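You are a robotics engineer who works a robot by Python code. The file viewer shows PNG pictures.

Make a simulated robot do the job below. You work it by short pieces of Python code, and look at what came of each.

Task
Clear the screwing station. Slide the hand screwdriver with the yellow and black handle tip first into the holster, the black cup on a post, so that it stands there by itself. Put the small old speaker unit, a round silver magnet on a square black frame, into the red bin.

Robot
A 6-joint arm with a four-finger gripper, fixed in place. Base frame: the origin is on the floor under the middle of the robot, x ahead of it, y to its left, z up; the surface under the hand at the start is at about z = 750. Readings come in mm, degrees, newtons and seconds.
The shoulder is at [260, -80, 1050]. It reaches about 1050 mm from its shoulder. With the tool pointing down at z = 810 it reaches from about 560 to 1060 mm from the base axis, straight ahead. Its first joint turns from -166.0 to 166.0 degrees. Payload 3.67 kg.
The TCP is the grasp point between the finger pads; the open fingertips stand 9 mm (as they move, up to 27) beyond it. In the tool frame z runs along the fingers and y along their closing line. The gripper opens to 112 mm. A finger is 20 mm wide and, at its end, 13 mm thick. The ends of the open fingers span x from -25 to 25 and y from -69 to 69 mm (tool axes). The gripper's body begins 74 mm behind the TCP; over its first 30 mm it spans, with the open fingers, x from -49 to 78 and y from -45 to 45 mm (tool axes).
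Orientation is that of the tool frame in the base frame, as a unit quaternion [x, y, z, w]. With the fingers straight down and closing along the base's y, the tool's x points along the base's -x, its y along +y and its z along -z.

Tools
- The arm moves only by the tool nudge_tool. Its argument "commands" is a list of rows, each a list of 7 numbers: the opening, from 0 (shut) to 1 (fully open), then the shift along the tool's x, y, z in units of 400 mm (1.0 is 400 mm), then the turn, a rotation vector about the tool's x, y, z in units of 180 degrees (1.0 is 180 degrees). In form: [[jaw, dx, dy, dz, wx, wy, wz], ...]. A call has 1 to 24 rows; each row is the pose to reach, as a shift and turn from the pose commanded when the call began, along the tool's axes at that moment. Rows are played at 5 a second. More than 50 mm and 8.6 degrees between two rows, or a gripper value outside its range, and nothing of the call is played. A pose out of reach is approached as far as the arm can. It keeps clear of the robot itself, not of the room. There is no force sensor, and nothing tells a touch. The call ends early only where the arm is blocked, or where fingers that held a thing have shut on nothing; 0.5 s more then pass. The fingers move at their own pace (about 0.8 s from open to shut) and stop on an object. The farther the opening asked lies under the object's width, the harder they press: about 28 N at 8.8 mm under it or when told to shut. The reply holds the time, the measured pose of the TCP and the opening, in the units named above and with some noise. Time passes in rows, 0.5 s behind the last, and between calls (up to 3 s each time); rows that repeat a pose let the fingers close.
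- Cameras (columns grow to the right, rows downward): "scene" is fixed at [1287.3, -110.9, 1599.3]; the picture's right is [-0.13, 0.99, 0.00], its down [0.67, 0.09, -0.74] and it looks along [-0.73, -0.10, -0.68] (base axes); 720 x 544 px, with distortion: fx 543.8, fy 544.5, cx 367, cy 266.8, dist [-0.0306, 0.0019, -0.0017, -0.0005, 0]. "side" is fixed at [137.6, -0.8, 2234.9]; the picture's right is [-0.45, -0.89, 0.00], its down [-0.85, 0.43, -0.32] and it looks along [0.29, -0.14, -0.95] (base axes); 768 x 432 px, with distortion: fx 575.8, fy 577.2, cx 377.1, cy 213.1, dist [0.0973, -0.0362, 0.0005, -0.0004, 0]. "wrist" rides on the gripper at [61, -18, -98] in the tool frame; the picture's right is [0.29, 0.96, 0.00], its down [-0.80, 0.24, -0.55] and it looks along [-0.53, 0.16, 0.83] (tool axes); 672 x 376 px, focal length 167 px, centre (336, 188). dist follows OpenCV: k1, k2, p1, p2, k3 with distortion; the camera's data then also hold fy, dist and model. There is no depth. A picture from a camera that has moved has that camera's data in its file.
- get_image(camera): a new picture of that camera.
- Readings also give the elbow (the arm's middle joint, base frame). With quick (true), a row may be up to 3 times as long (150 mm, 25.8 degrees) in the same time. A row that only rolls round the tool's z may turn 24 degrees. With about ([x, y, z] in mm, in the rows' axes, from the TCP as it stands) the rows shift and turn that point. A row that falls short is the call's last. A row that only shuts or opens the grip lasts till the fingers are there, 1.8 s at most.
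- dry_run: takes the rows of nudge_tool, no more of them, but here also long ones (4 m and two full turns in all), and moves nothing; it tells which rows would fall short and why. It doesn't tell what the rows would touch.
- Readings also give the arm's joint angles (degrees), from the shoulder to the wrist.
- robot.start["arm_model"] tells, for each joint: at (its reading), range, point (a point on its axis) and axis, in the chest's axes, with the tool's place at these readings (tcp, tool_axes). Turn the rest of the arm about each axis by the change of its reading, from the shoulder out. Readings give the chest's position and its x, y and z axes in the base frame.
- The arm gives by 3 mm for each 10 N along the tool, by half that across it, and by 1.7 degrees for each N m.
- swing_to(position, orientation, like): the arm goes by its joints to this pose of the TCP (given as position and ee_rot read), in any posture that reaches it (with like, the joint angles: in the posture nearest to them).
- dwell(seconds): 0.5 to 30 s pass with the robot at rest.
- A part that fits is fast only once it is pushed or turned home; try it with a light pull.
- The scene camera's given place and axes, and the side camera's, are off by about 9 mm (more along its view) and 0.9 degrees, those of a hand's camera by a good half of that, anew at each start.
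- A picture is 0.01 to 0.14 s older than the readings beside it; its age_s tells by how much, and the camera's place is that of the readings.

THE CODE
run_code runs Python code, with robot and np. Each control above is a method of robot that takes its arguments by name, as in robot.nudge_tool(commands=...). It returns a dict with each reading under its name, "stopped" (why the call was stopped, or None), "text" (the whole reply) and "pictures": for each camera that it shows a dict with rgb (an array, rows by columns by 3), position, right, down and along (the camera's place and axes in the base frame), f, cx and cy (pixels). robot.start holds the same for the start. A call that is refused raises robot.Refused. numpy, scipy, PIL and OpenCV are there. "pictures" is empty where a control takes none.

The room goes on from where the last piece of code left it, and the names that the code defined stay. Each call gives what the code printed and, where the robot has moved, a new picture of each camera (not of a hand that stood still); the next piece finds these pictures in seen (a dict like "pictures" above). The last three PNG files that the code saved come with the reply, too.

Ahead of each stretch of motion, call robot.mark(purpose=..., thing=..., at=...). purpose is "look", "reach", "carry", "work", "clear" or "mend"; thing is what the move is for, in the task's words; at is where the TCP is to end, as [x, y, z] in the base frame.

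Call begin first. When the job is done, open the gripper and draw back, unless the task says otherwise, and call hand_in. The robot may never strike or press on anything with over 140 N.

Request:
begin()

```text
The code runs in /workdir/runs/start0.
time_s: 0.0
position: [558.2, -274.7, 1138.6]
ee_rot: [0.0, 1.0, -0.001, 0.0]
opening: 112.1
joint angles: [22.0, -7.6, 0.0, 118.8, 0.0, 68.8, -22.0]
elbow: [244.4, -74.5, 1473.6]
chest position: [260.6, -1.2, 1049.3]
chest axes: [[1.0, 0.0, -0.0012], [0.0, 1.0, 0.0007], [0.0012, -0.0007, 1.0]]
at 0 s; pictures: scene, wrist, side
```

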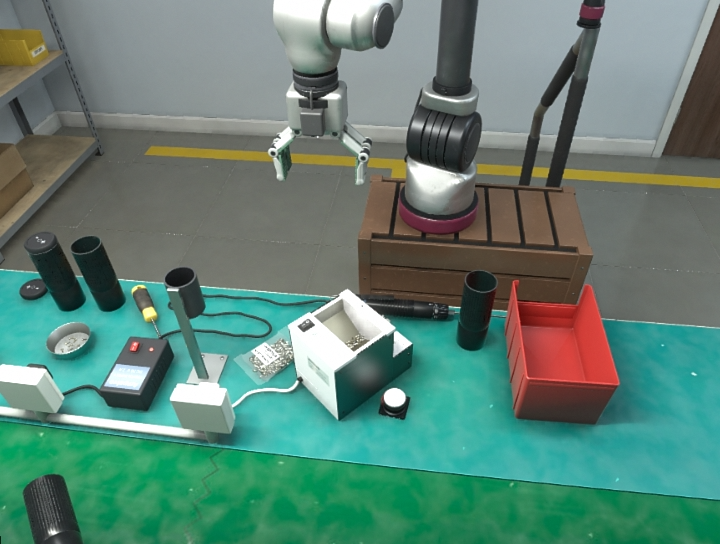

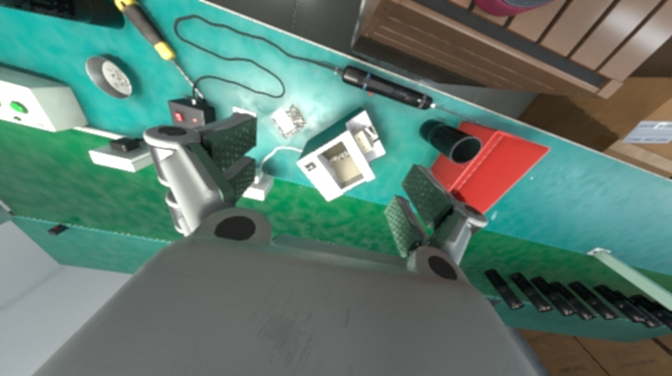

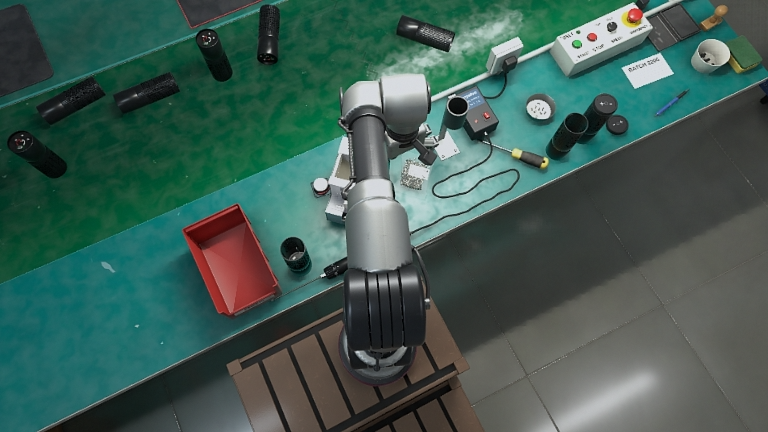

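```python
from PIL import Image
import cv2
print(robot.start.keys())
print(robot.start['arm_model'])
P=robot.start['pictures']
for k,v in P.items():
    print(k,{a:b for a,b in v.items() if a!='rgb'})
def crop(pic,box,s,name):
    im=Image.fromarray(np.asarray(pic['rgb']).astype(np.uint8)).crop(box)
    im=im.resize((im.width*s,im.height*s),Image.BICUBIC); im.save(name)
crop(P['scene'],(110,250,270,410),6,'a.png')
crop(P['side'],(420,75,570,195),7,'b.png')
crop(P['wrist'],(90,0,290,160),5,'c.png')
```

```text
dict_keys(['stopped', 'text', 'time_s', 'position', 'ee_rot', 'opening', 'joint angles', 'elbow', 'chest position', 'chest axes', 'pictures', 'arm_model'])
{'at': [22.01, -7.6, 0.0, 118.77, 0.0, 68.8, -22.02], 'range': [[-164.0, 164.0], [-84.0, 118.0], [0.0, 0.0], [2.0, 147.0], [-164.0, 164.0], [-115.0, 115.0], [-172.0, 172.0]], 'point': [[-1.1, -79.4, -148.9], [-1.3, -79.3, 1.1], [-17.1, -72.9, 127.2], [-17.0, -72.8, 426.7], [100.4, -120.3, 420.8], [295.7, -273.7, 328.8], [295.9, -273.7, 258.8]], 'axis': [[0.0012, -0.0007, -1.0], [0.3747, 0.9271, -0.0002], [0.0, 0.0, 0.0], [0.3747, 0.9271, -0.0002], [0.865, -0.3497, -0.3598], [0.3748, 0.9271, -0.0001], [0.0018, -0.0008, -1.0]], 'slides': [False, False, False, False, False, False, False], 'tcp': [296.2, -273.9, 92.3], 'tool_axes': [[-1.0, -0.0003, -0.0018], [-0.0003, 1.0, -0.0008], [0.0018, -0.0008, -1.0]]}
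scene {'position': array([1287.3, -110.9, 1599.3]), 'right': array([-0.1301,  0.9915,  0.    ]), 'down': array([ 0.6709,  0.0881, -0.7363]), 'along': array([-0.73  , -0.0958, -0.6767]), 'f': 543.8, 'cx': 367.0, 'cy': 266.8, 'fy': 544.5, 'dist': array([-0.0306,  0.0019, -0.0017, -0.0005,  0.    ]), 'model': 'radial', 'age_s': 0.092}
wrist {'position': array([ 500. , -294.5, 1236.3]), 'right': array([-2.886e-01,  9.574e-01,  4.000e-04]), 'down': array([0.7977, 0.2403, 0.5531]), 'along': array([ 0.5295,  0.16  , -0.8331]), 'f': 167.3, 'cx': 336.0, 'cy': 188.0, 'age_s': 0.043}
side {'position': array([ 1.3760e+02, -8.0000e-01,  2.2349e+03]), 'right': array([-0.4497, -0.8932,  0.    ]), 'down': array([-0.8461,  0.4259, -0.3205]), 'along': array([ 0.2863, -0.1441, -0.9472]), 'f': 575.8, 'cx': 377.1, 'cy': 213.1, 'fy': 577.2, 'dist': array([ 0.0973, -0.0362,  0.0005, -0.0004,  0.    ]), 'model': 'radial', 'age_s': 0.047}
at 0 s; pictures: a.png, b.png, c.png
```

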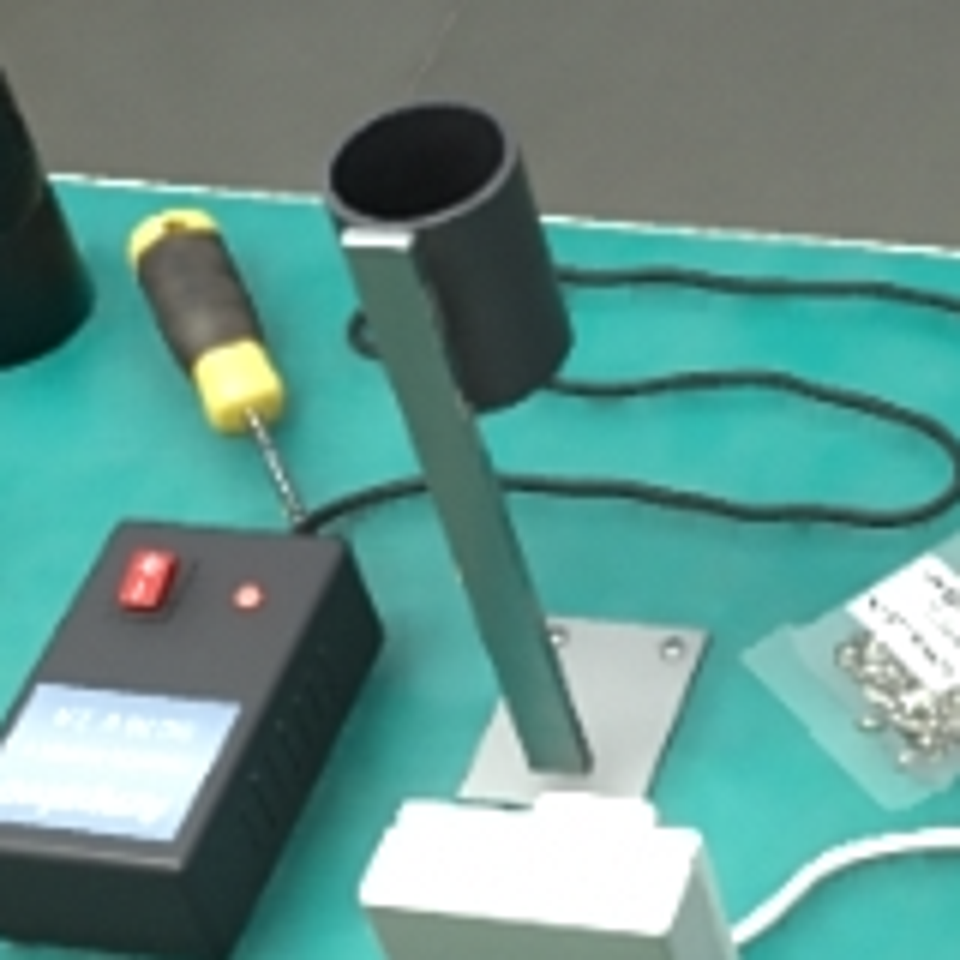

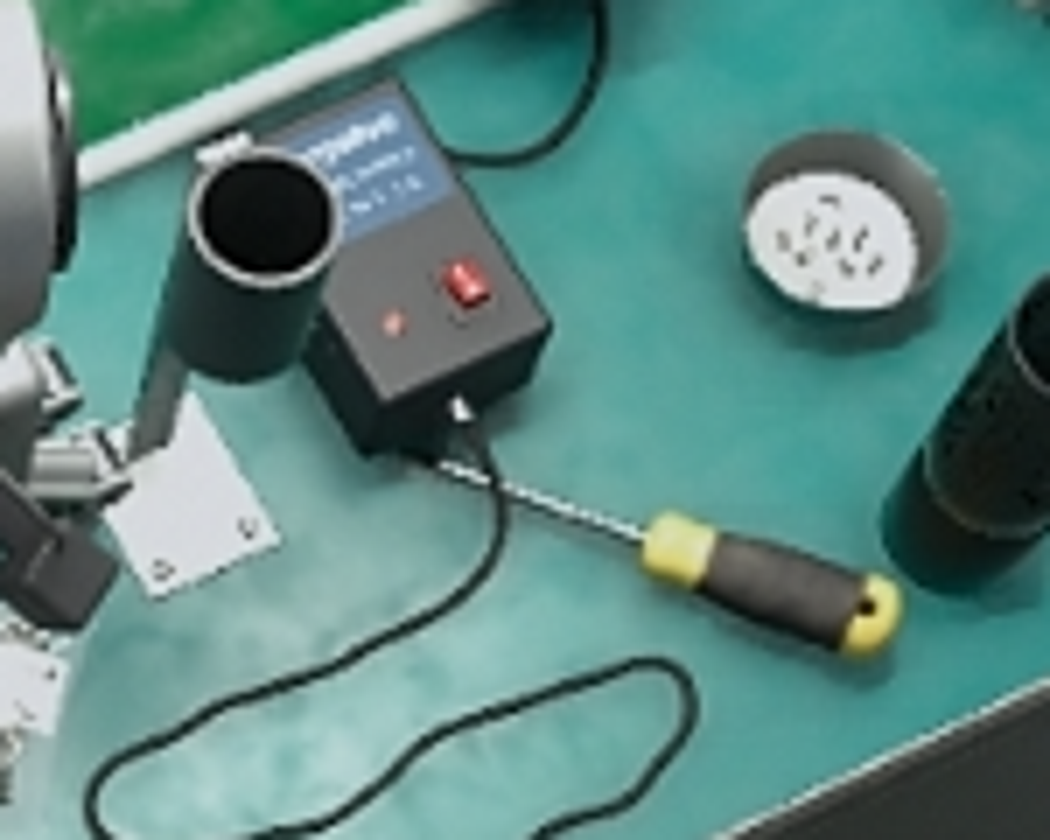

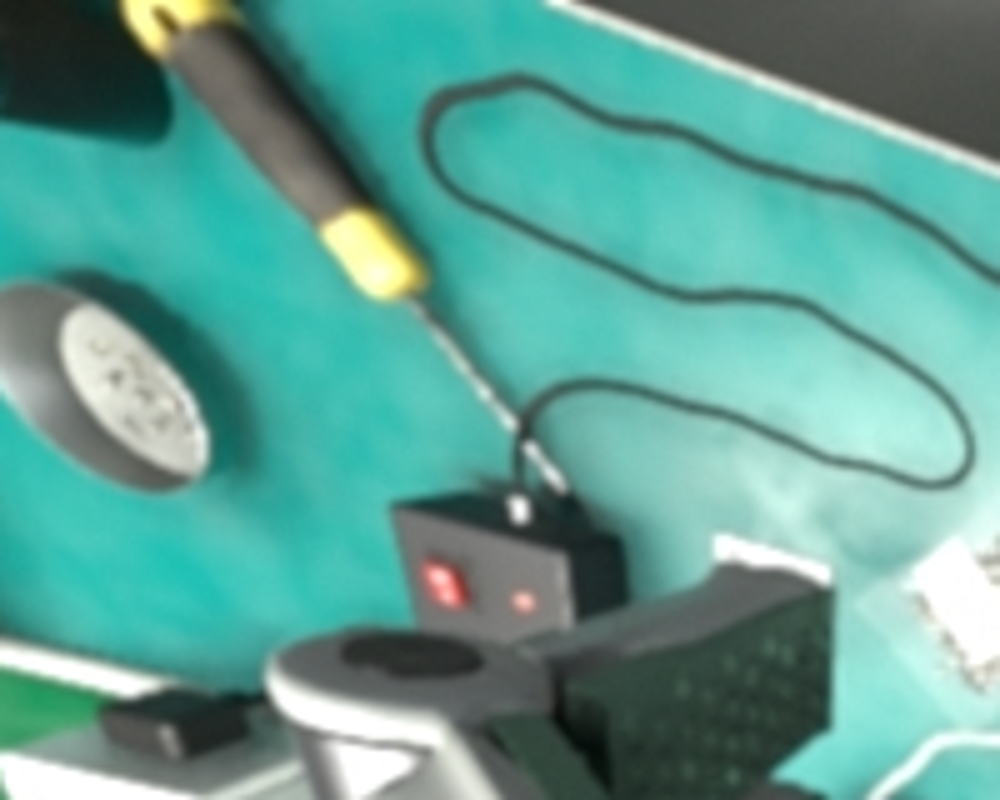

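```python
from scipy.spatial.transform import Rotation as Rot
from scipy.optimize import least_squares
np.set_printoptions(precision=1,suppress=True,linewidth=150)
def K(c): return np.array([[c['f'],0,c['cx']],[0,c.get('fy',c['f']),c['cy']],[0,0,1.]])
def Rc(c):
    M=np.array([c['right'],c['down'],c['along']],float).T
    u,s,vt=np.linalg.svd(M); return u@vt
def ray(c,uv):
    p=cv2.undistortPoints(np.array([[uv]],float),K(c),np.array(c.get('dist',np.zeros(5)),float))[0,0]
    d=Rc(c)@np.array([p[0],p[1],1]); return np.array(c['position'],float),d/np.linalg.norm(d)
def proj(c,X):
    X=np.atleast_2d(np.array(X,float)); Xc=(X-c['position'])@Rc(c)
    return cv2.projectPoints(Xc,np.zeros(3),np.zeros(3),K(c),np.array(c.get('dist',np.zeros(5)),float))[0][:,0]
def onz(c,uv,z):
    o,d=ray(c,uv); return o+d*(z-o[2])/d[2]
def tri(obs):
    A=np.zeros((3,3));b=np.zeros(3);rs=[]
    for c,uv in obs:
        o,d=ray(c,uv);M=np.eye(3)-np.outer(d,d);A+=M;b+=M@o;rs.append((o,M))
    X=np.linalg.solve(A,b); return X,np.array([np.linalg.norm(M@(X-o)) for o,M in rs])
def un(box,s,p): return ((p[0]+.5)/s-.5+box[0],(p[1]+.5)/s-.5+box[1])
A=lambda p:un((110,250),6,p);B=lambda p:un((420,75),7,p);C=lambda p:un((90,0),5,p)
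S,D,W=P['scene'],P['side'],P['wrist']
pts={'cup':(A((421,165)),B((265,216)),None),'switch':(A((147,578)),B((465,282)),C((443,582))),'led':(A((249,596)),B((394,323)),C((524,600))),
'hole':(A((175,226)),B((866,606)),C((161,18))),'neck':(A((248,412)),B((645,540)),C((410,298))),'plateHole':(A((672,646)),B((163,571)),None)}
for k,(a,b,c) in pts.items():
    print(k,tri([(S,a),(D,b)]), tri([(S,a),(D,b),(W,c)]) if c else '')
crop(P['scene'],(340,260,640,440),4,'a.png')
crop(P['side'],(170,130,370,330),5,'b.png')
crop(P['scene'],(250,60,390,200),7,'c.png')
```

```text
cup (array([ 680.4, -499.7,  974.2]), array([5.4, 5.4])) 
switch (array([ 696.7, -627.9,  793. ]), array([6.3, 6.3])) (array([ 693. , -632.8,  793.7]), array([ 3.7, 11.3, 10.6]))
led (array([ 695.5, -595.8,  788. ]), array([6.2, 6.2])) (array([ 692.3, -600.5,  788.5]), array([ 3.3, 10.9,  9.8]))
hole (array([ 514.2, -711.8,  758.9]), array([6.8, 6.8])) (array([ 511.2, -714.6,  764.7]), array([ 5.9, 11.7, 12. ]))
neck (array([ 583.3, -657.4,  741.5]), array([7.3, 7.3])) (array([ 580.8, -660.8,  744.6]), array([ 4.8, 11.5,  9.5]))
plateHole (array([ 659.6, -478.1,  737.5]), array([6.3, 6.3]))
at 0 s; pictures: a.png, b.png, c.png
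```

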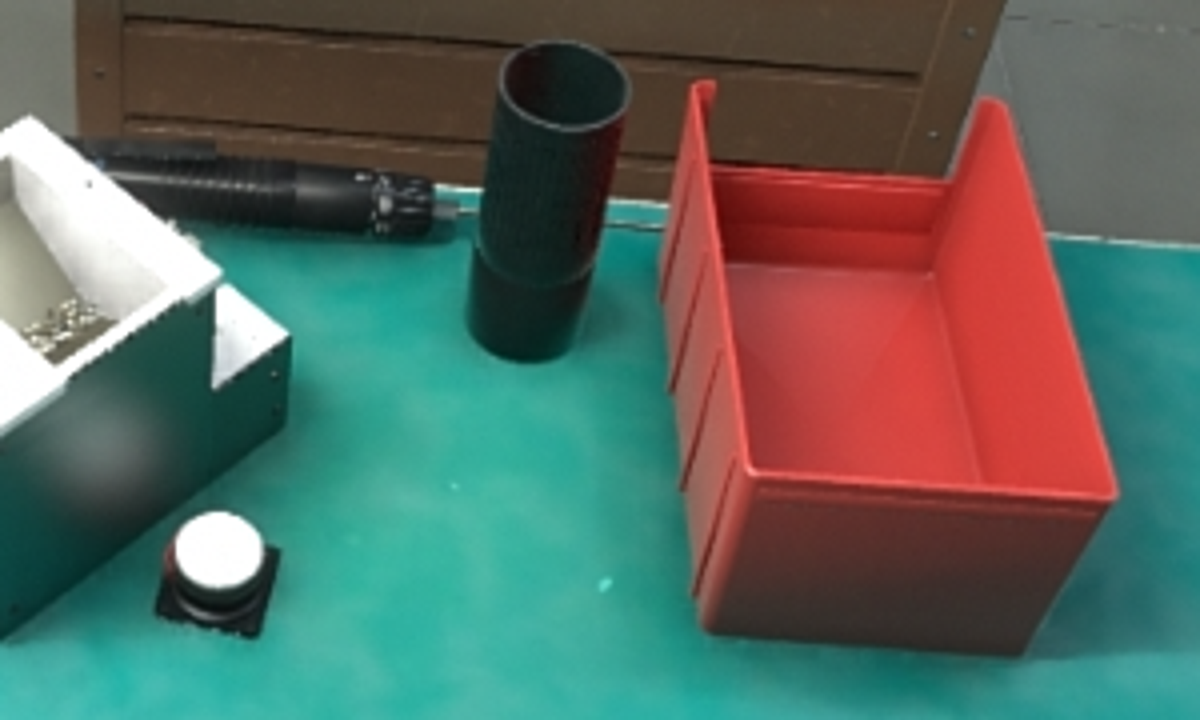

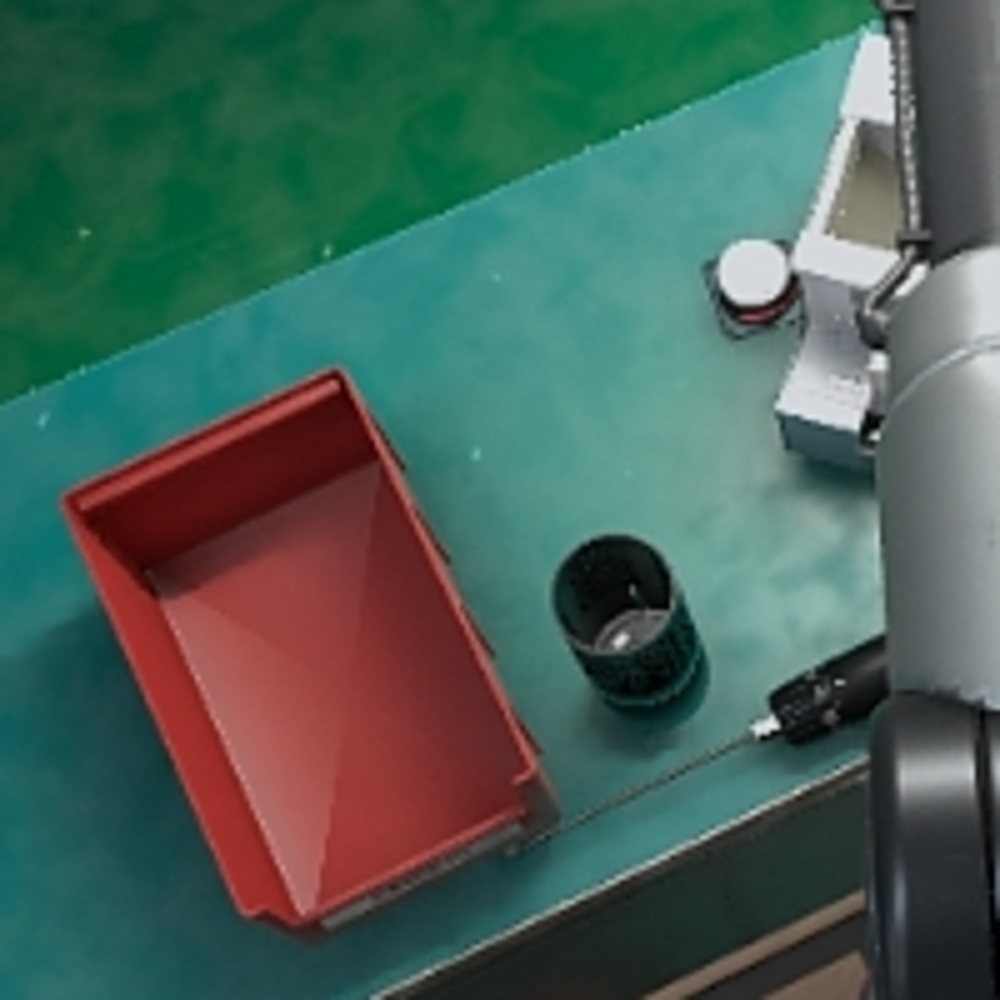

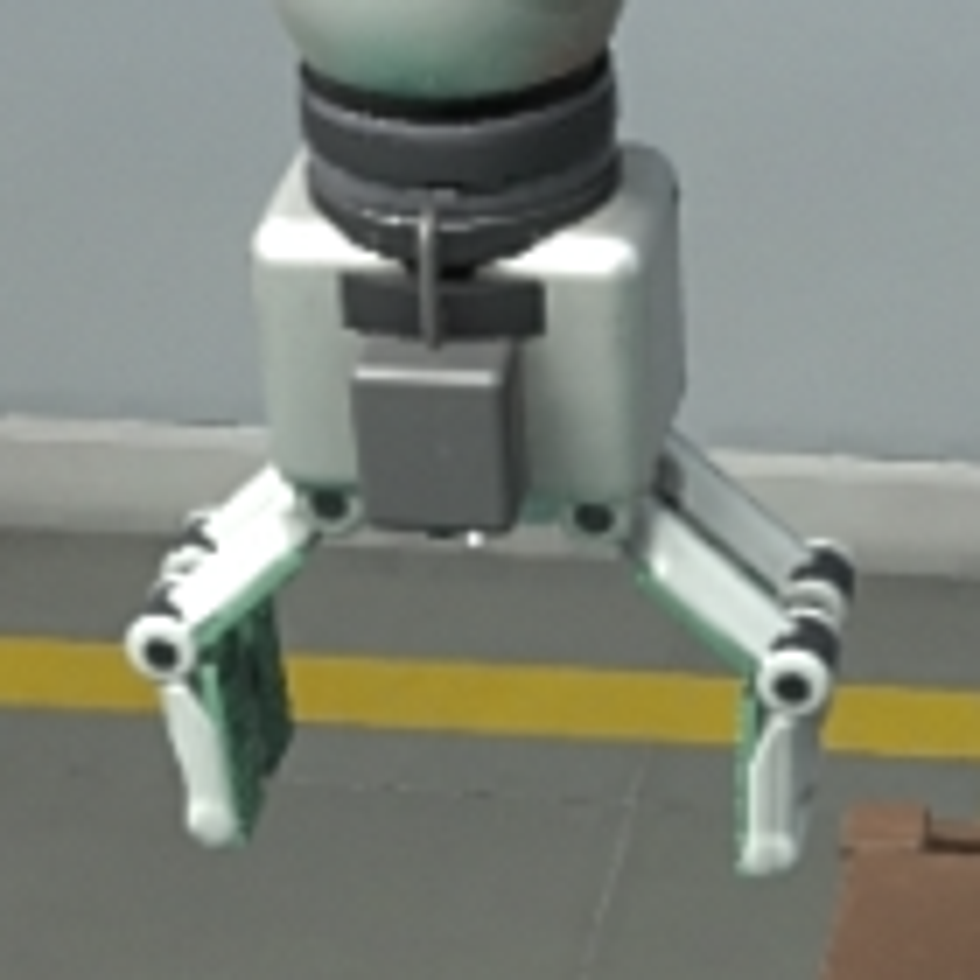

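```python
crop(P['wrist'],(220,60,570,230),4,'a.png')
crop(P['scene'],(0,220,440,450),3,'b.png')
crop(P['side'],(330,0,768,230),3,'c.png')
```

```text
at 0 s; pictures: a.png, b.png, c.png
```

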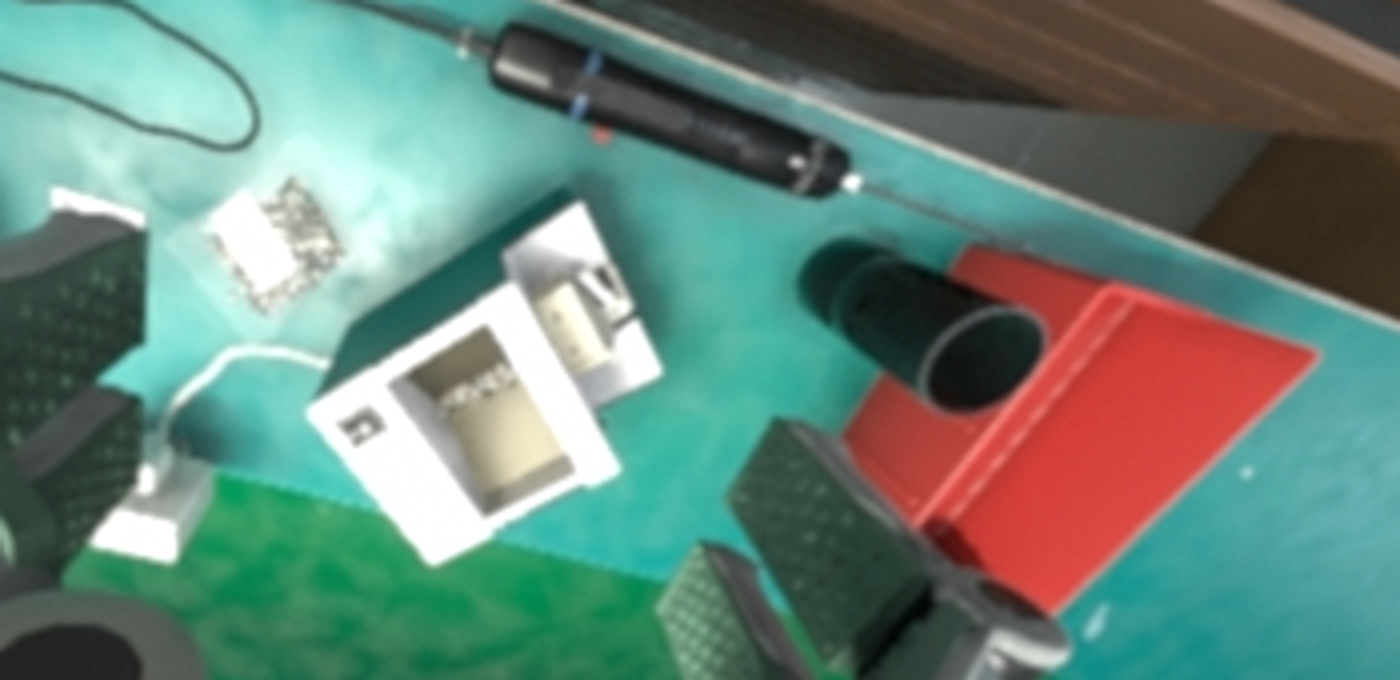

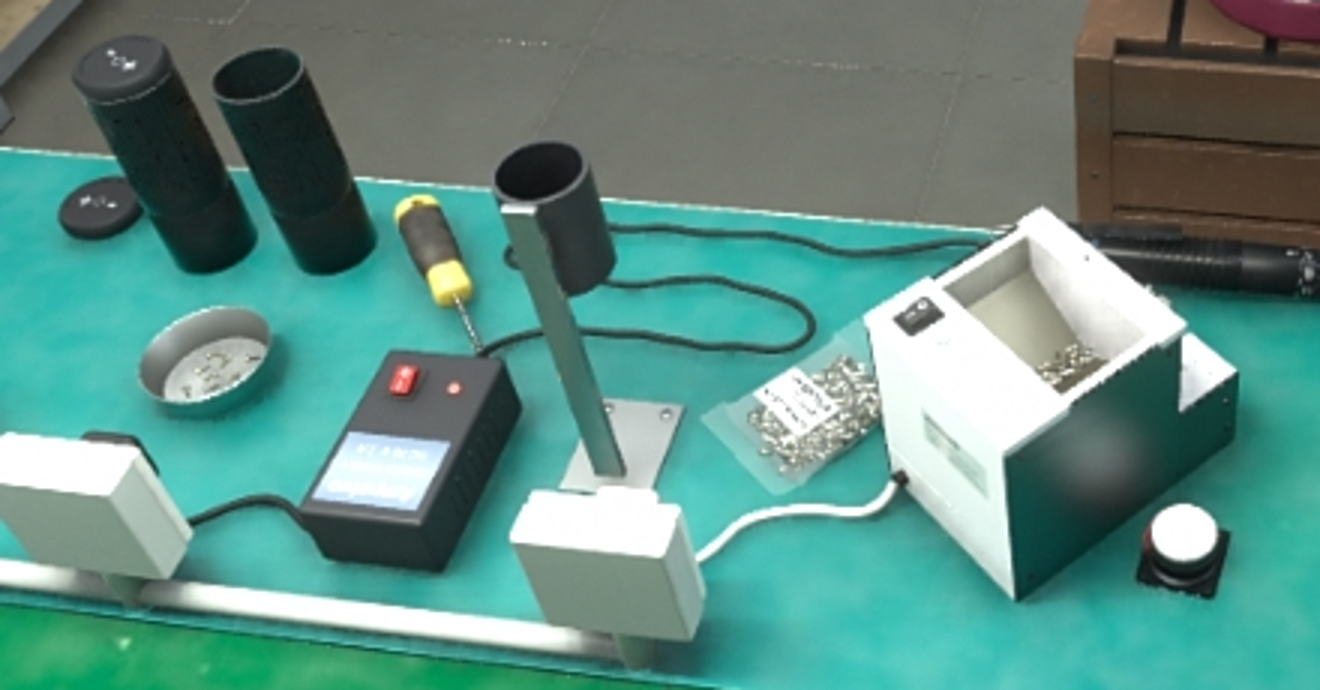

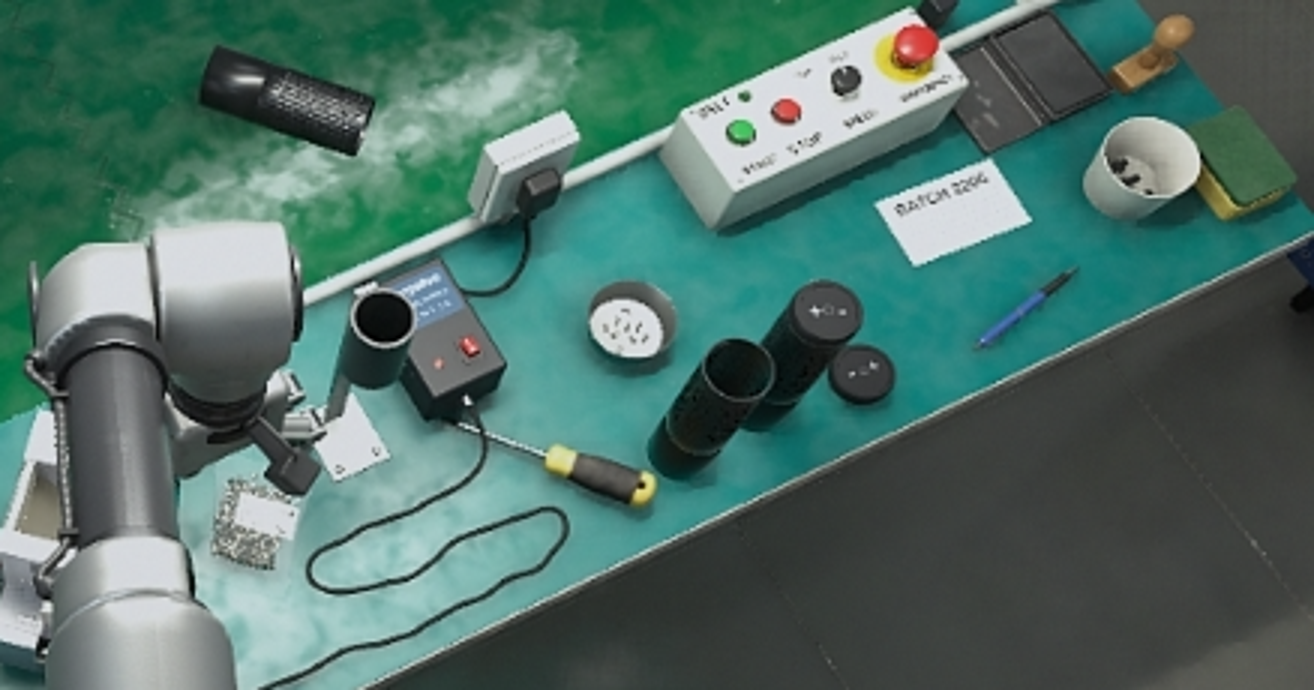

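```python
A2=lambda p:un((340,260),4,p);B2=lambda p:un((170,130),5,p);G=lambda p:un((250,60),7,p)
C2=lambda p:un((220,60),4,p);A3=lambda p:un((0,220),3,p);B3=lambda p:un((330,0),3,p)
cams={'S':S,'D':D,'W0':W}
OB={}
def add(n,**kw): OB.setdefault(n,{}).update(kw)
for k,(a,b,c) in pts.items():
    add(k,S=a,D=b)
    if c: add(k,W0=c)
add('spk',S=A2((219,549)),D=B2((753,273)))
add('tube3',S=A2((564,85)),D=B2((614,595)),W0=C2((983,360)))
add('binA',S=A2((750,472)),D=B2((340,368)))
add('binB',S=A2((1115,496)),D=B2((63,497)))
add('fleck',S=A2((605,584)),D=B2((476,454)))
add('fleck2',S=A2((454,486)),D=B2((629,471)))
add('chuck',S=A2((447,211)),D=B2((765,727)),W0=C2((851,182)))
add('fA',S=A2((289,335)),D=B2((777,409)),W0=C2((662,372)))
add('fB',S=A2((222,272)),D=B2((793,268)),W0=C2((620,470)))
add('fC',S=A3((1003,452)),W0=C2((432,565)))
add('fD',S=A3((864,321)),W0=C2((306,409)))
add('fsw',S=A3((918,315)),W0=C2((361,426)))
add('tube2',S=A3((258,75)),D=B3((738,370)))
add('tube1',S=A3((120,64)),D=B3((828,310)))
add('cap',S=A3((100,203)),D=B3((863,370)))
add('dish',S=A3((205,355)),D=B3((633,320)))
add('pbA',S=A((121,522)),D=B((551,322)),W0=C((392,507)))
add('pbB',S=A((343,537)),D=B((383,402)),W0=C((566,547)))
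add('plateC',S=A((709,629)),D=B((153,597)),W0=C((830,568)))
add('plateD',D=B((279,541)),W0=C((717,537)))
add('green',D=B3((741,131)),W0=(18,107))
add('posttop',S=A((378,239)),D=B((224,149)))
ZC={'fleck':0,'fleck2':0,'plateHole':3,'plateC':3,'plateD':3}
def pose(r): return np.array(r['position'],float),Rot.from_quat(r['ee_rot']).as_matrix()
p0,R0=pose(robot.start)
FIX=[]
for t,uv in [((25,56,9),(778,420)),((5,56,9),(727,495)),((-5,56,9),(700,542)),((-25,56,9),(657,605)),((25,-56,9),(146,233)),((5,-56,9),(146,343)),((-5,-56,9),(140,398))]:
    FIX.append(('W0',p0+R0@np.array(t),C2(uv),2.0))
for t,uv in [((-25,-56,9),(240,845)),((-25,56,9),(743,875))]:
    FIX.append(('S',p0+R0@np.array(t),G(uv),1.2))
for c,X,uv,s in FIX: print(c,proj(cams[c],X),np.array(uv))
def corr(c,d):
    R=Rc(c);c=dict(c);c['position']=np.array(c['position'])+R@d[:3]
    R=R@Rot.from_rotvec(np.radians(d[3:])).as_matrix();c['right'],c['down'],c['along']=R.T;return c
def BA(verbose=True):
    global CC,XX,DD,zt
    names=[n for n in OB if len(OB[n])>1]
    X0=np.array([tri([(cams[c],uv) for c,uv in OB[n].items()])[0] for n in names])
    def mk(x): return {k:corr(c,x[{'S':0,'D':6,'W':12}[k[0]]:][:6]) for k,c in cams.items()}
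    def f(x):
        cc=mk(x);X=x[19:].reshape(-1,3)
        r=[x[:6]/[5,5,8,.5,.5,.5],x[6:12]/[5,5,8,.5,.5,.5],x[12:18]/[3,3,4,.3,.3,.3],[(x[18]-750)/4]]
        for n,Xn in zip(names,X):
            for c,uv in OB[n].items(): r.append((proj(cc[c],Xn)[0]-uv)/0.5)
            if n in ZC: r.append([(Xn[2]-x[18]-ZC[n])/1.])
        for c,Xf,uv,s in FIX: r.append((proj(cc[c],Xf)[0]-uv)/s)
        return np.concatenate(r)
    s=least_squares(f,np.r_[np.zeros(18),750,X0.ravel()],loss='soft_l1',f_scale=1.5,x_scale='jac')
    x=s.x;CC=mk(x);XX=dict(zip(names,x[19:].reshape(-1,3)));DD={'S':x[:6],'D':x[6:12],'W':x[12:18]};zt=x[18]
    sd=np.sqrt(np.diag(np.linalg.inv(s.jac.T@s.jac)))[19:].reshape(-1,3)
    print({k:np.round(v,2).tolist() for k,v in DD.items()},zt,s.cost)
    if verbose:
        for n,e in zip(names,sd): print(n,XX[n],e,{c:round(float(np.linalg.norm(proj(CC[c],XX[n])[0]-uv)),1) for c,uv in OB[n].items()})
        print([(c,proj(CC[c],X)[0]-uv) for c,X,uv,s in FIX])
BA()
```

```text
W0 [[424.7 167.7]] [414.1 164.6]
W0 [[410. 190.]] [401.4 183.4]
W0 [[403.5 199.9]] [394.6 195.1]
W0 [[391.9 217.4]] [383.9 210.9]
W0 [[262.3 119.5]] [256.1 117.9]
W0 [[260.6 150. ]] [256.1 145.4]
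W0 [[259.9 163.2]] [254.6 159.1]
S [[286.5 173.6]] [283.9 180.3]
S [[357.1 178.9]] [355.7 184.6]
{'S': [0.78, 1.44, 3.87, 0.72, 0.02, 0.51], 'D': [3.89, -0.16, -0.21, 0.1, 0.45, -0.35], 'W': [5.81, 3.11, -4.44, -0.28, -0.14, 0.03]} 749.7172122683614 20.23599886144276
cup [ 671.9 -503.7  985.3] [2.1 1.8 2. ] {'S': 0.1, 'D': 0.2}
switch [ 686.6 -632.4  807.8] [2.3 2.5 2.7] {'S': 0.1, 'D': 0.4, 'W0': 0.3}
led [ 686.  -600.   802.9] [2.3 2.3 2.7] {'S': 0.1, 'D': 0.1, 'W0': 0.0}
hole [ 505.6 -714.5  779.2] [2.5 3.1 3.2] {'S': 0.5, 'D': 0.5, 'W0': 0.5}
neck [ 575.8 -659.6  760. ] [2.5 2.9 3.3] {'S': 0.7, 'D': 0.7, 'W0': 0.6}
plateHole [ 650.5 -483.4  752.6] [2.3 2.1 2.6] {'S': 0.1, 'D': 0.1}
spk [ 717.2 -137.1  775.1] [2.3 1.7 2.8] {'S': 0.0, 'D': 0.1}
tube3 [543.1   2.2 911.7] [1.8 1.9 2. ] {'S': 0.2, 'D': 0.2, 'W0': 0.2}
binA [722.8  77.2 872.8] [2.4 2.2 2.4] {'S': 0.0, 'D': 0.0}
binB [719.4 222.1 874.1] [2.7 2.8 2.6] {'S': 0.1, 'D': 0.2}
fleck [698.   38.  749.7] [2.5 2.2 2.5] {'S': 0.0, 'D': 0.1}
fleck2 [652. -31. 750.] [2.4 2.  2.6] {'S': 0.2, 'D': 0.3}
chuck [488.2 -37.1 767.1] [2.2 2.  3. ] {'S': 0.4, 'D': 0.3, 'W0': 0.8}
fA [ 625.3 -113.6  817. ] [2.  1.6 2.4] {'S': 0.1, 'D': 0.6, 'W0': 0.4}
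fB [ 662.6 -144.4  898.3] [1.8 1.4 2. ] {'S': 0.2, 'D': 0.3, 'W0': 0.3}
fC [ 764.2 -232.6  898.5] [2.1 1.4 2.1] {'S': 0.0, 'W0': 0.0}
fD [ 679.2 -328.7  894.8] [1.8 1.3 2. ] {'S': 0.2, 'W0': 0.3}
fsw [ 677.1 -296.8  901.8] [1.8 1.3 2. ] {'S': 0.1, 'W0': 0.2}
tube2 [ 526.3 -778.3  908.8] [2.7 3.1 2.7] {'S': 0.1, 'D': 0.1}
tube1 [ 537.  -868.9  918.6] [2.9 3.5 2.9] {'S': 0.3, 'D': 0.3}
cap [ 517.7 -967.4  759.8] [3.2 4.4 3.9] {'S': 0.2, 'D': 0.2}
dish [ 655.8 -799.5  770.3] [2.8 3.4 3.4] {'S': 0.0, 'D': 0.0}
pbA [ 659.9 -655.8  799.8] [2.3 2.6 2.8] {'S': 0.2, 'D': 0.3, 'W0': 0.3}
pbB [ 657.1 -580.6  799.9] [2.3 2.4 2.9] {'S': 0.6, 'D': 0.7, 'W0': 1.0}
plateC [ 642.  -473.9  752.6] [2.2 2.  2.5] {'S': 0.2, 'D': 0.1, 'W0': 0.1}
plateD [ 642.3 -531.6  752.7] [2.5 2.4 2.6] {'D': 0.5, 'W0': 0.4}
green [ 761.7 -962.9  825.5] [3.3 4.8 4.3] {'D': 0.0, 'W0': 0.0}
posttop [ 701.4 -504.   985.3] [2.1 1.8 2. ] {'S': 0.0, 'D': 0.0}
[('W0', array([ 0. , -1.3])), ('W0', array([-0.7,  1.8])), ('W0', array([ 0.1, -0.2])), ('W0', array([0.3, 1.3])), ('W0', array([ 0.3, -1.3])), ('W0', array([-0.6,  0.8])), ('W0', array([ 0.5, -0.1])), ('S', array([ 0.9, -0.3])), ('S', array([-0.1,  0.1]))]
at 0 s; pictures: none, as the robot has not moved
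```

```python
s,d,w=CC['S'],CC['D'],CC['W0']
for n,p in dict(butt=(900,622),neck=(643,540),cross=(497,484),bright_end=(441,463),dark_end=(405,452),yb=(705,560),by=(852,612),w1=(800,556),w2=(775,628),n1=(680,511),n2=(658,577)).items(): print(n,onz(d,B(p),764),onz(d,B(p),756))
for n,p in dict(neck=(410,298),cross=(524,437),bright_end=(565,490),dark_end=(590,520)).items(): print('w',n,onz(w,C(p),764),onz(w,C(p),756))
print('plug',tri([(d,B((460,407))),(w,C((518,508)))]))
print('bright_end',tri([(d,B((441,463))),(w,C((565,490)))]))
for p in [(188,216),(342,216),(265,146),(265,288),(199,216),(331,216)]: print('cup',onz(d,B(p),985.3)-XX['cup'])
for p in [(500,530),(480,590),(400,640),(220,710),(92,800),(440,735),(650,662),(692,710),(640,800)]: print('cable',onz(d,B(p),753))
for p in [(540,400),(590,384),(720,412),(930,484),(970,445),(800,300),(680,293),(470,205),(428,135),(520,80)]: print('cable w',onz(w,C(p),753))
def avg(cam,n=8):
    L=[robot.get_image(camera=cam)['pictures'][cam] for i in range(n)]
    c=dict(L[0]);c['rgb']=np.mean([l['rgb'] for l in L],0)
    for k in ['position','right','down','along']: c[k]=np.mean([l[k] for l in L],0)
    return c
def cropg(pic,box,s,name,g=0.6):
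    im=Image.fromarray((255*(np.asarray(pic['rgb'])/255.)**g).astype(np.uint8)).crop(box)
    im=im.resize((im.width*s,im.height*s),Image.BICUBIC); im.save(name)
Da=avg('side');Wa=avg('wrist');Sa=avg('scene')
cropg(Da,(462,118,522,168),16,'a.png',.5)
cropg(Wa,(165,60,225,120),16,'b.png',.5)
cropg(Sa,(125,280,195,350),14,'c.png',.6)
```

```text
butt [ 497.4 -728.8  764. ] [ 499.4 -732.7  756. ]
neck [ 572.9 -656.9  764. ] [ 575.3 -660.4  756. ]
cross [ 620.  -617.3  764. ] [ 622.7 -620.7  756. ]
bright_end [ 638.1 -601.9  764. ] [ 640.8 -605.2  756. ]
dark_end [ 648.7 -591.4  764. ] [ 651.5 -594.6  756. ]
yb [ 554.5 -674.3  764. ] [ 556.8 -678.   756. ]
by [ 509.5 -714.3  764. ] [ 511.5 -718.1  756. ]
w1 [ 539.3 -708.7  764. ] [ 541.5 -712.5  756. ]
w2 [ 517.  -683.8  764. ] [ 519.1 -687.4  756. ]
n1 [ 577.3 -676.4  764. ] [ 579.7 -680.1  756. ]
n2 [ 556.5 -654.   764. ] [ 558.7 -657.5  756. ]
w neck [ 575.8 -655.9  764. ] [ 577.1 -662.   756. ]
w cross [ 620.1 -615.2  764. ] [ 622.1 -620.7  756. ]
w bright_end [ 639.3 -599.1  764. ] [ 641.6 -604.3  756. ]
w dark_end [ 650.4 -588.7  764. ] [ 652.9 -593.7  756. ]
plug (array([ 652.6, -617.2,  772.9]), array([0.5, 0.5]))
bright_end (array([ 642.6, -607.1,  751.6]), array([0.3, 0.3]))
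cup [12.1 23.6 -0. ]
cup [-11.8 -24.3  -0. ]
cup [ 24.2 -13.7  -0. ]
cup [-24.3  13.1  -0. ]
cup [10.4 20.1 -0. ]
cup [-10.1 -20.9  -0. ]
cable [ 605.5 -612.8  753. ]
cable [ 586.3 -592.6  753. ]
cable [ 581.6 -553.3  753. ]
cable [ 587.2 -474.6  753. ]
cable [ 576.1 -411.   753. ]
cable [ 539.2 -547.3  753. ]
cable [ 529.3 -637.2  753. ]
cable [ 504.2 -641.4  753. ]
cable [ 480.5 -603.6  753. ]
cable w [ 603.6 -612.6  753. ]
cable w [ 589.5 -588.3  753. ]
cable w [ 583.5 -528.1  753. ]
cable w [ 585.5 -425.8  753. ]
cable w [ 562.2 -408.1  753. ]
cable w [ 526.4 -490.7  753. ]
cable w [ 539.7 -544.   753. ]
cable w [ 533.6 -631.1  753. ]
cable w [ 513.7 -643.8  753. ]
cable w [ 484.1 -603.3  753. ]
at 0 s; pictures: a.png, b.png, c.png
```

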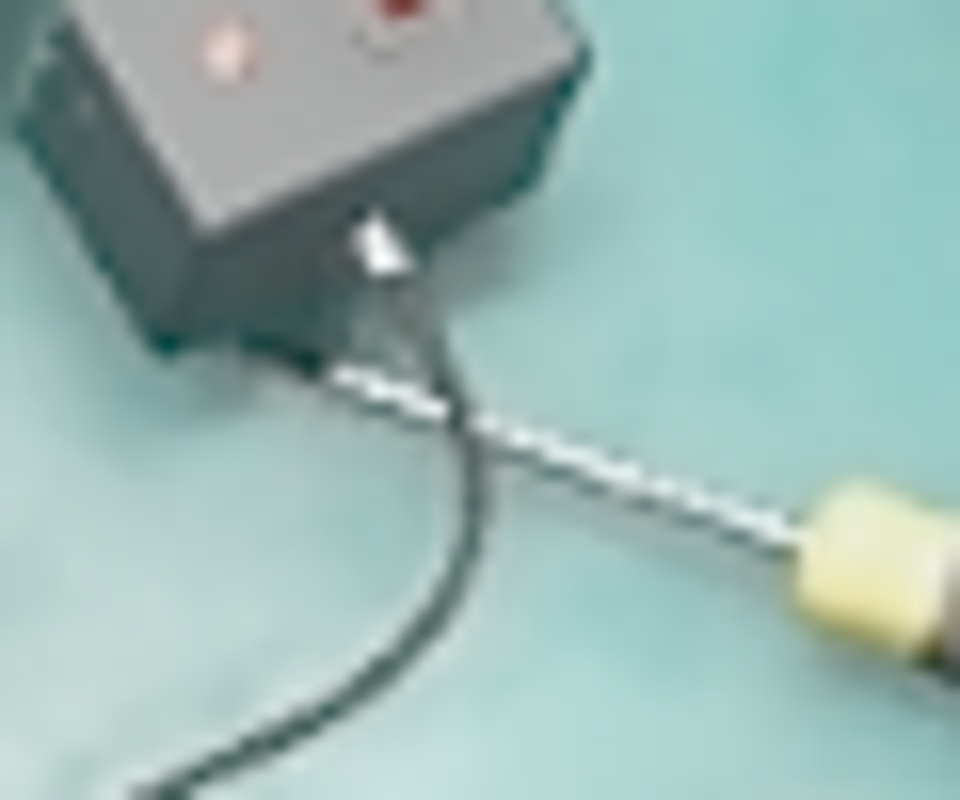

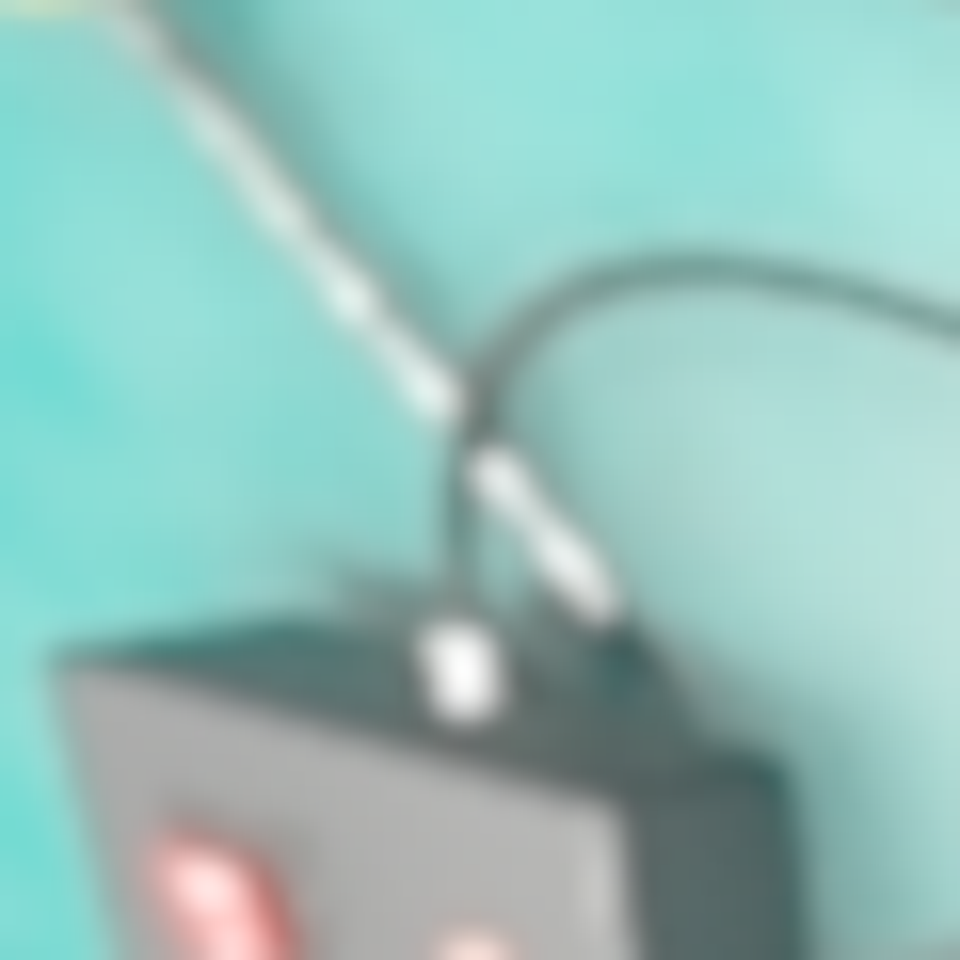

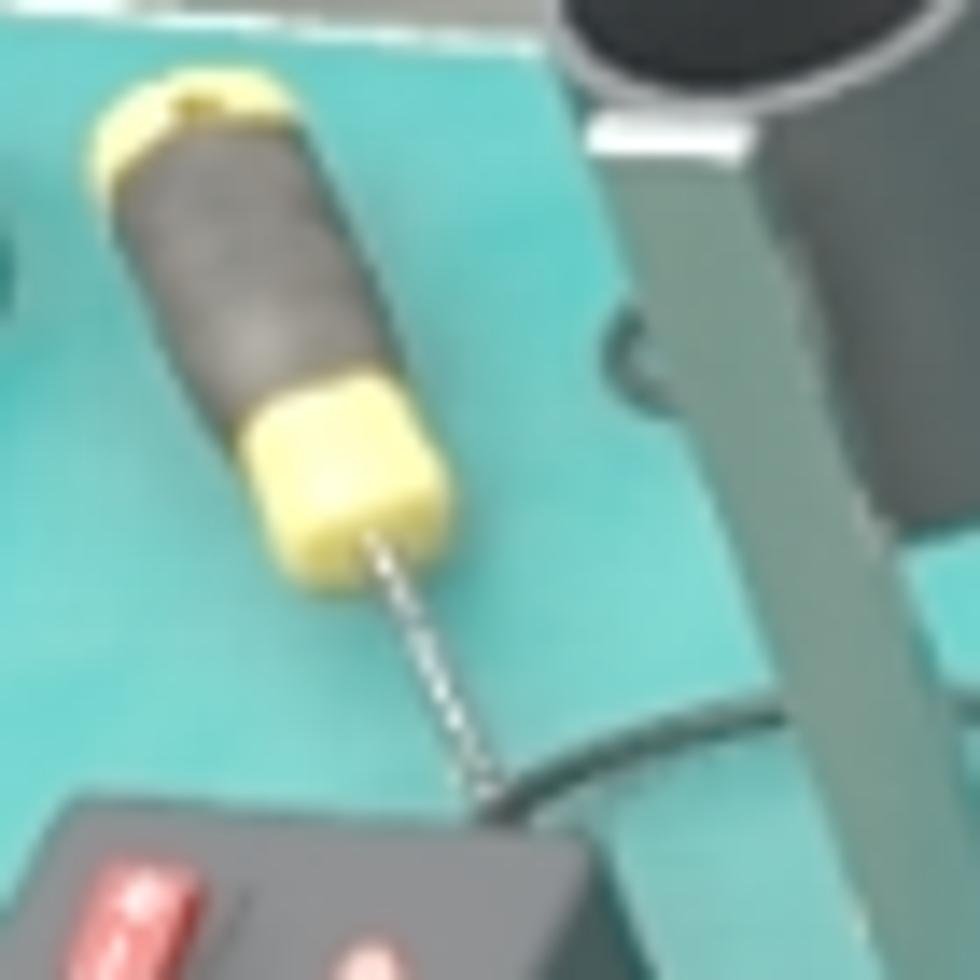

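```python
from PIL import ImageDraw
def circ(c,r,n=40):
    t=np.linspace(0,2*np.pi,n);return np.array(c)+r*np.c_[np.cos(t),np.sin(t),0*t]
def over(pic,cam,box,sc,lines,name,g=.6):
    im=Image.fromarray((255*(np.asarray(pic['rgb'])/255.)**g).astype(np.uint8)).crop(box)
    im=im.resize((im.width*sc,im.height*sc),Image.BICUBIC);dr=ImageDraw.Draw(im)
    for L in lines:
        q=(proj(cam,L)-box[:2]+.5)*sc-.5
        if len(q)==1: dr.ellipse([q[0,0]-3,q[0,1]-3,q[0,0]+3,q[0,1]+3],outline=(255,0,0))
        else: dr.line([tuple(a) for a in q],fill=(255,0,0),width=1)
    im.save(name)
cup=XX['cup'];t2=XX['tube2']
L=[circ(cup,27),circ(cup,23),circ(cup-[0,0,85],27),circ(t2,30),circ([t2[0],t2[1],750],30),np.array([[497,-728,767],[574,-658,762],[652,-595,756]])]
over(Sa,s,(60,225,240,385),6,L,'a.png');over(Da,d,(430,85,600,185),7,L,'b.png')
cmd={'p':p0.copy(),'R':Rot.from_quat([0,1,0,0]).as_matrix(),'j':1.0}
def Rdown(az):
    a=np.radians(az);x=np.array([np.cos(a),np.sin(a),0]);z=np.array([0,0,-1.]);return np.c_[x,np.cross(z,x),z]
def rows_of(poses,base=None):
    b=base or cmd
    return [[float(j),*(b['R'].T@(np.array(p)-b['p'])/400).tolist(),*(Rot.from_matrix(b['R'].T@R).as_rotvec()/np.pi).tolist()] for p,R,j in poses]
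from scipy.interpolate import PchipInterpolator
def path(wps,mm=40,deg=7.5,n=None,ease=.6,base=None):
    b=base or cmd
    W_=[(b['p'],b['R'],b['j'])]+[(np.array(p,float),R,j) for p,R,j in wps]
    dl=[max(np.linalg.norm(c[0]-a[0])/mm,np.degrees(Rot.from_matrix(a[1].T@c[1]).magnitude())/deg,1e-3) for a,c in zip(W_,W_[1:])]
    t=np.r_[0,np.cumsum(dl)]
    Y=np.array([np.r_[p,Rot.from_matrix(b['R'].T@R).as_rotvec(),j] for p,R,j in W_])
    f=PchipInterpolator(t,Y)
    n=n or int(np.ceil(t[-1]))+2
    v=np.ones(n)
    if n>=5: v[[0,-1]]=.35;v[[1,-2]]=.75
    u=np.cumsum(v)/v.sum()*t[-1]
    return [(y[:3],b['R']@Rot.from_rotvec(y[3:6]).as_matrix(),float(np.clip(y[6],0,1))) for y in f(u)]
def steps(ps):
    Q=[(cmd['p'],cmd['R'],0)]+ps
    return len(ps),max(np.linalg.norm(c[0]-a[0]) for a,c in zip(Q,Q[1:])),max(np.degrees(Rot.from_matrix(a[1].T@c[1]).magnitude()) for a,c in zip(Q,Q[1:]))
def go(ps):
    global last
    last=robot.nudge_tool(commands=rows_of(ps))
    cmd.update(p=np.array(ps[-1][0],float),R=ps[-1][1],j=ps[-1][2])
    p,R=pose(last)
    print(last['text']);print('stopped',last['stopped'],'err',p-cmd['p'],np.degrees(Rot.from_matrix(R@cmd['R'].T).as_rotvec()))
    return last
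ps=path([((605,-555,1055),Rdown(41),.55)])
print(steps(ps));print(robot.dry_run(commands=rows_of(ps))['text'])
```

```text
(21, np.float64(15.428213053672666), np.float64(7.2395833333333455))
every row is in reach
at 0 s; pictures: scene, wrist, side, a.png, b.png
```

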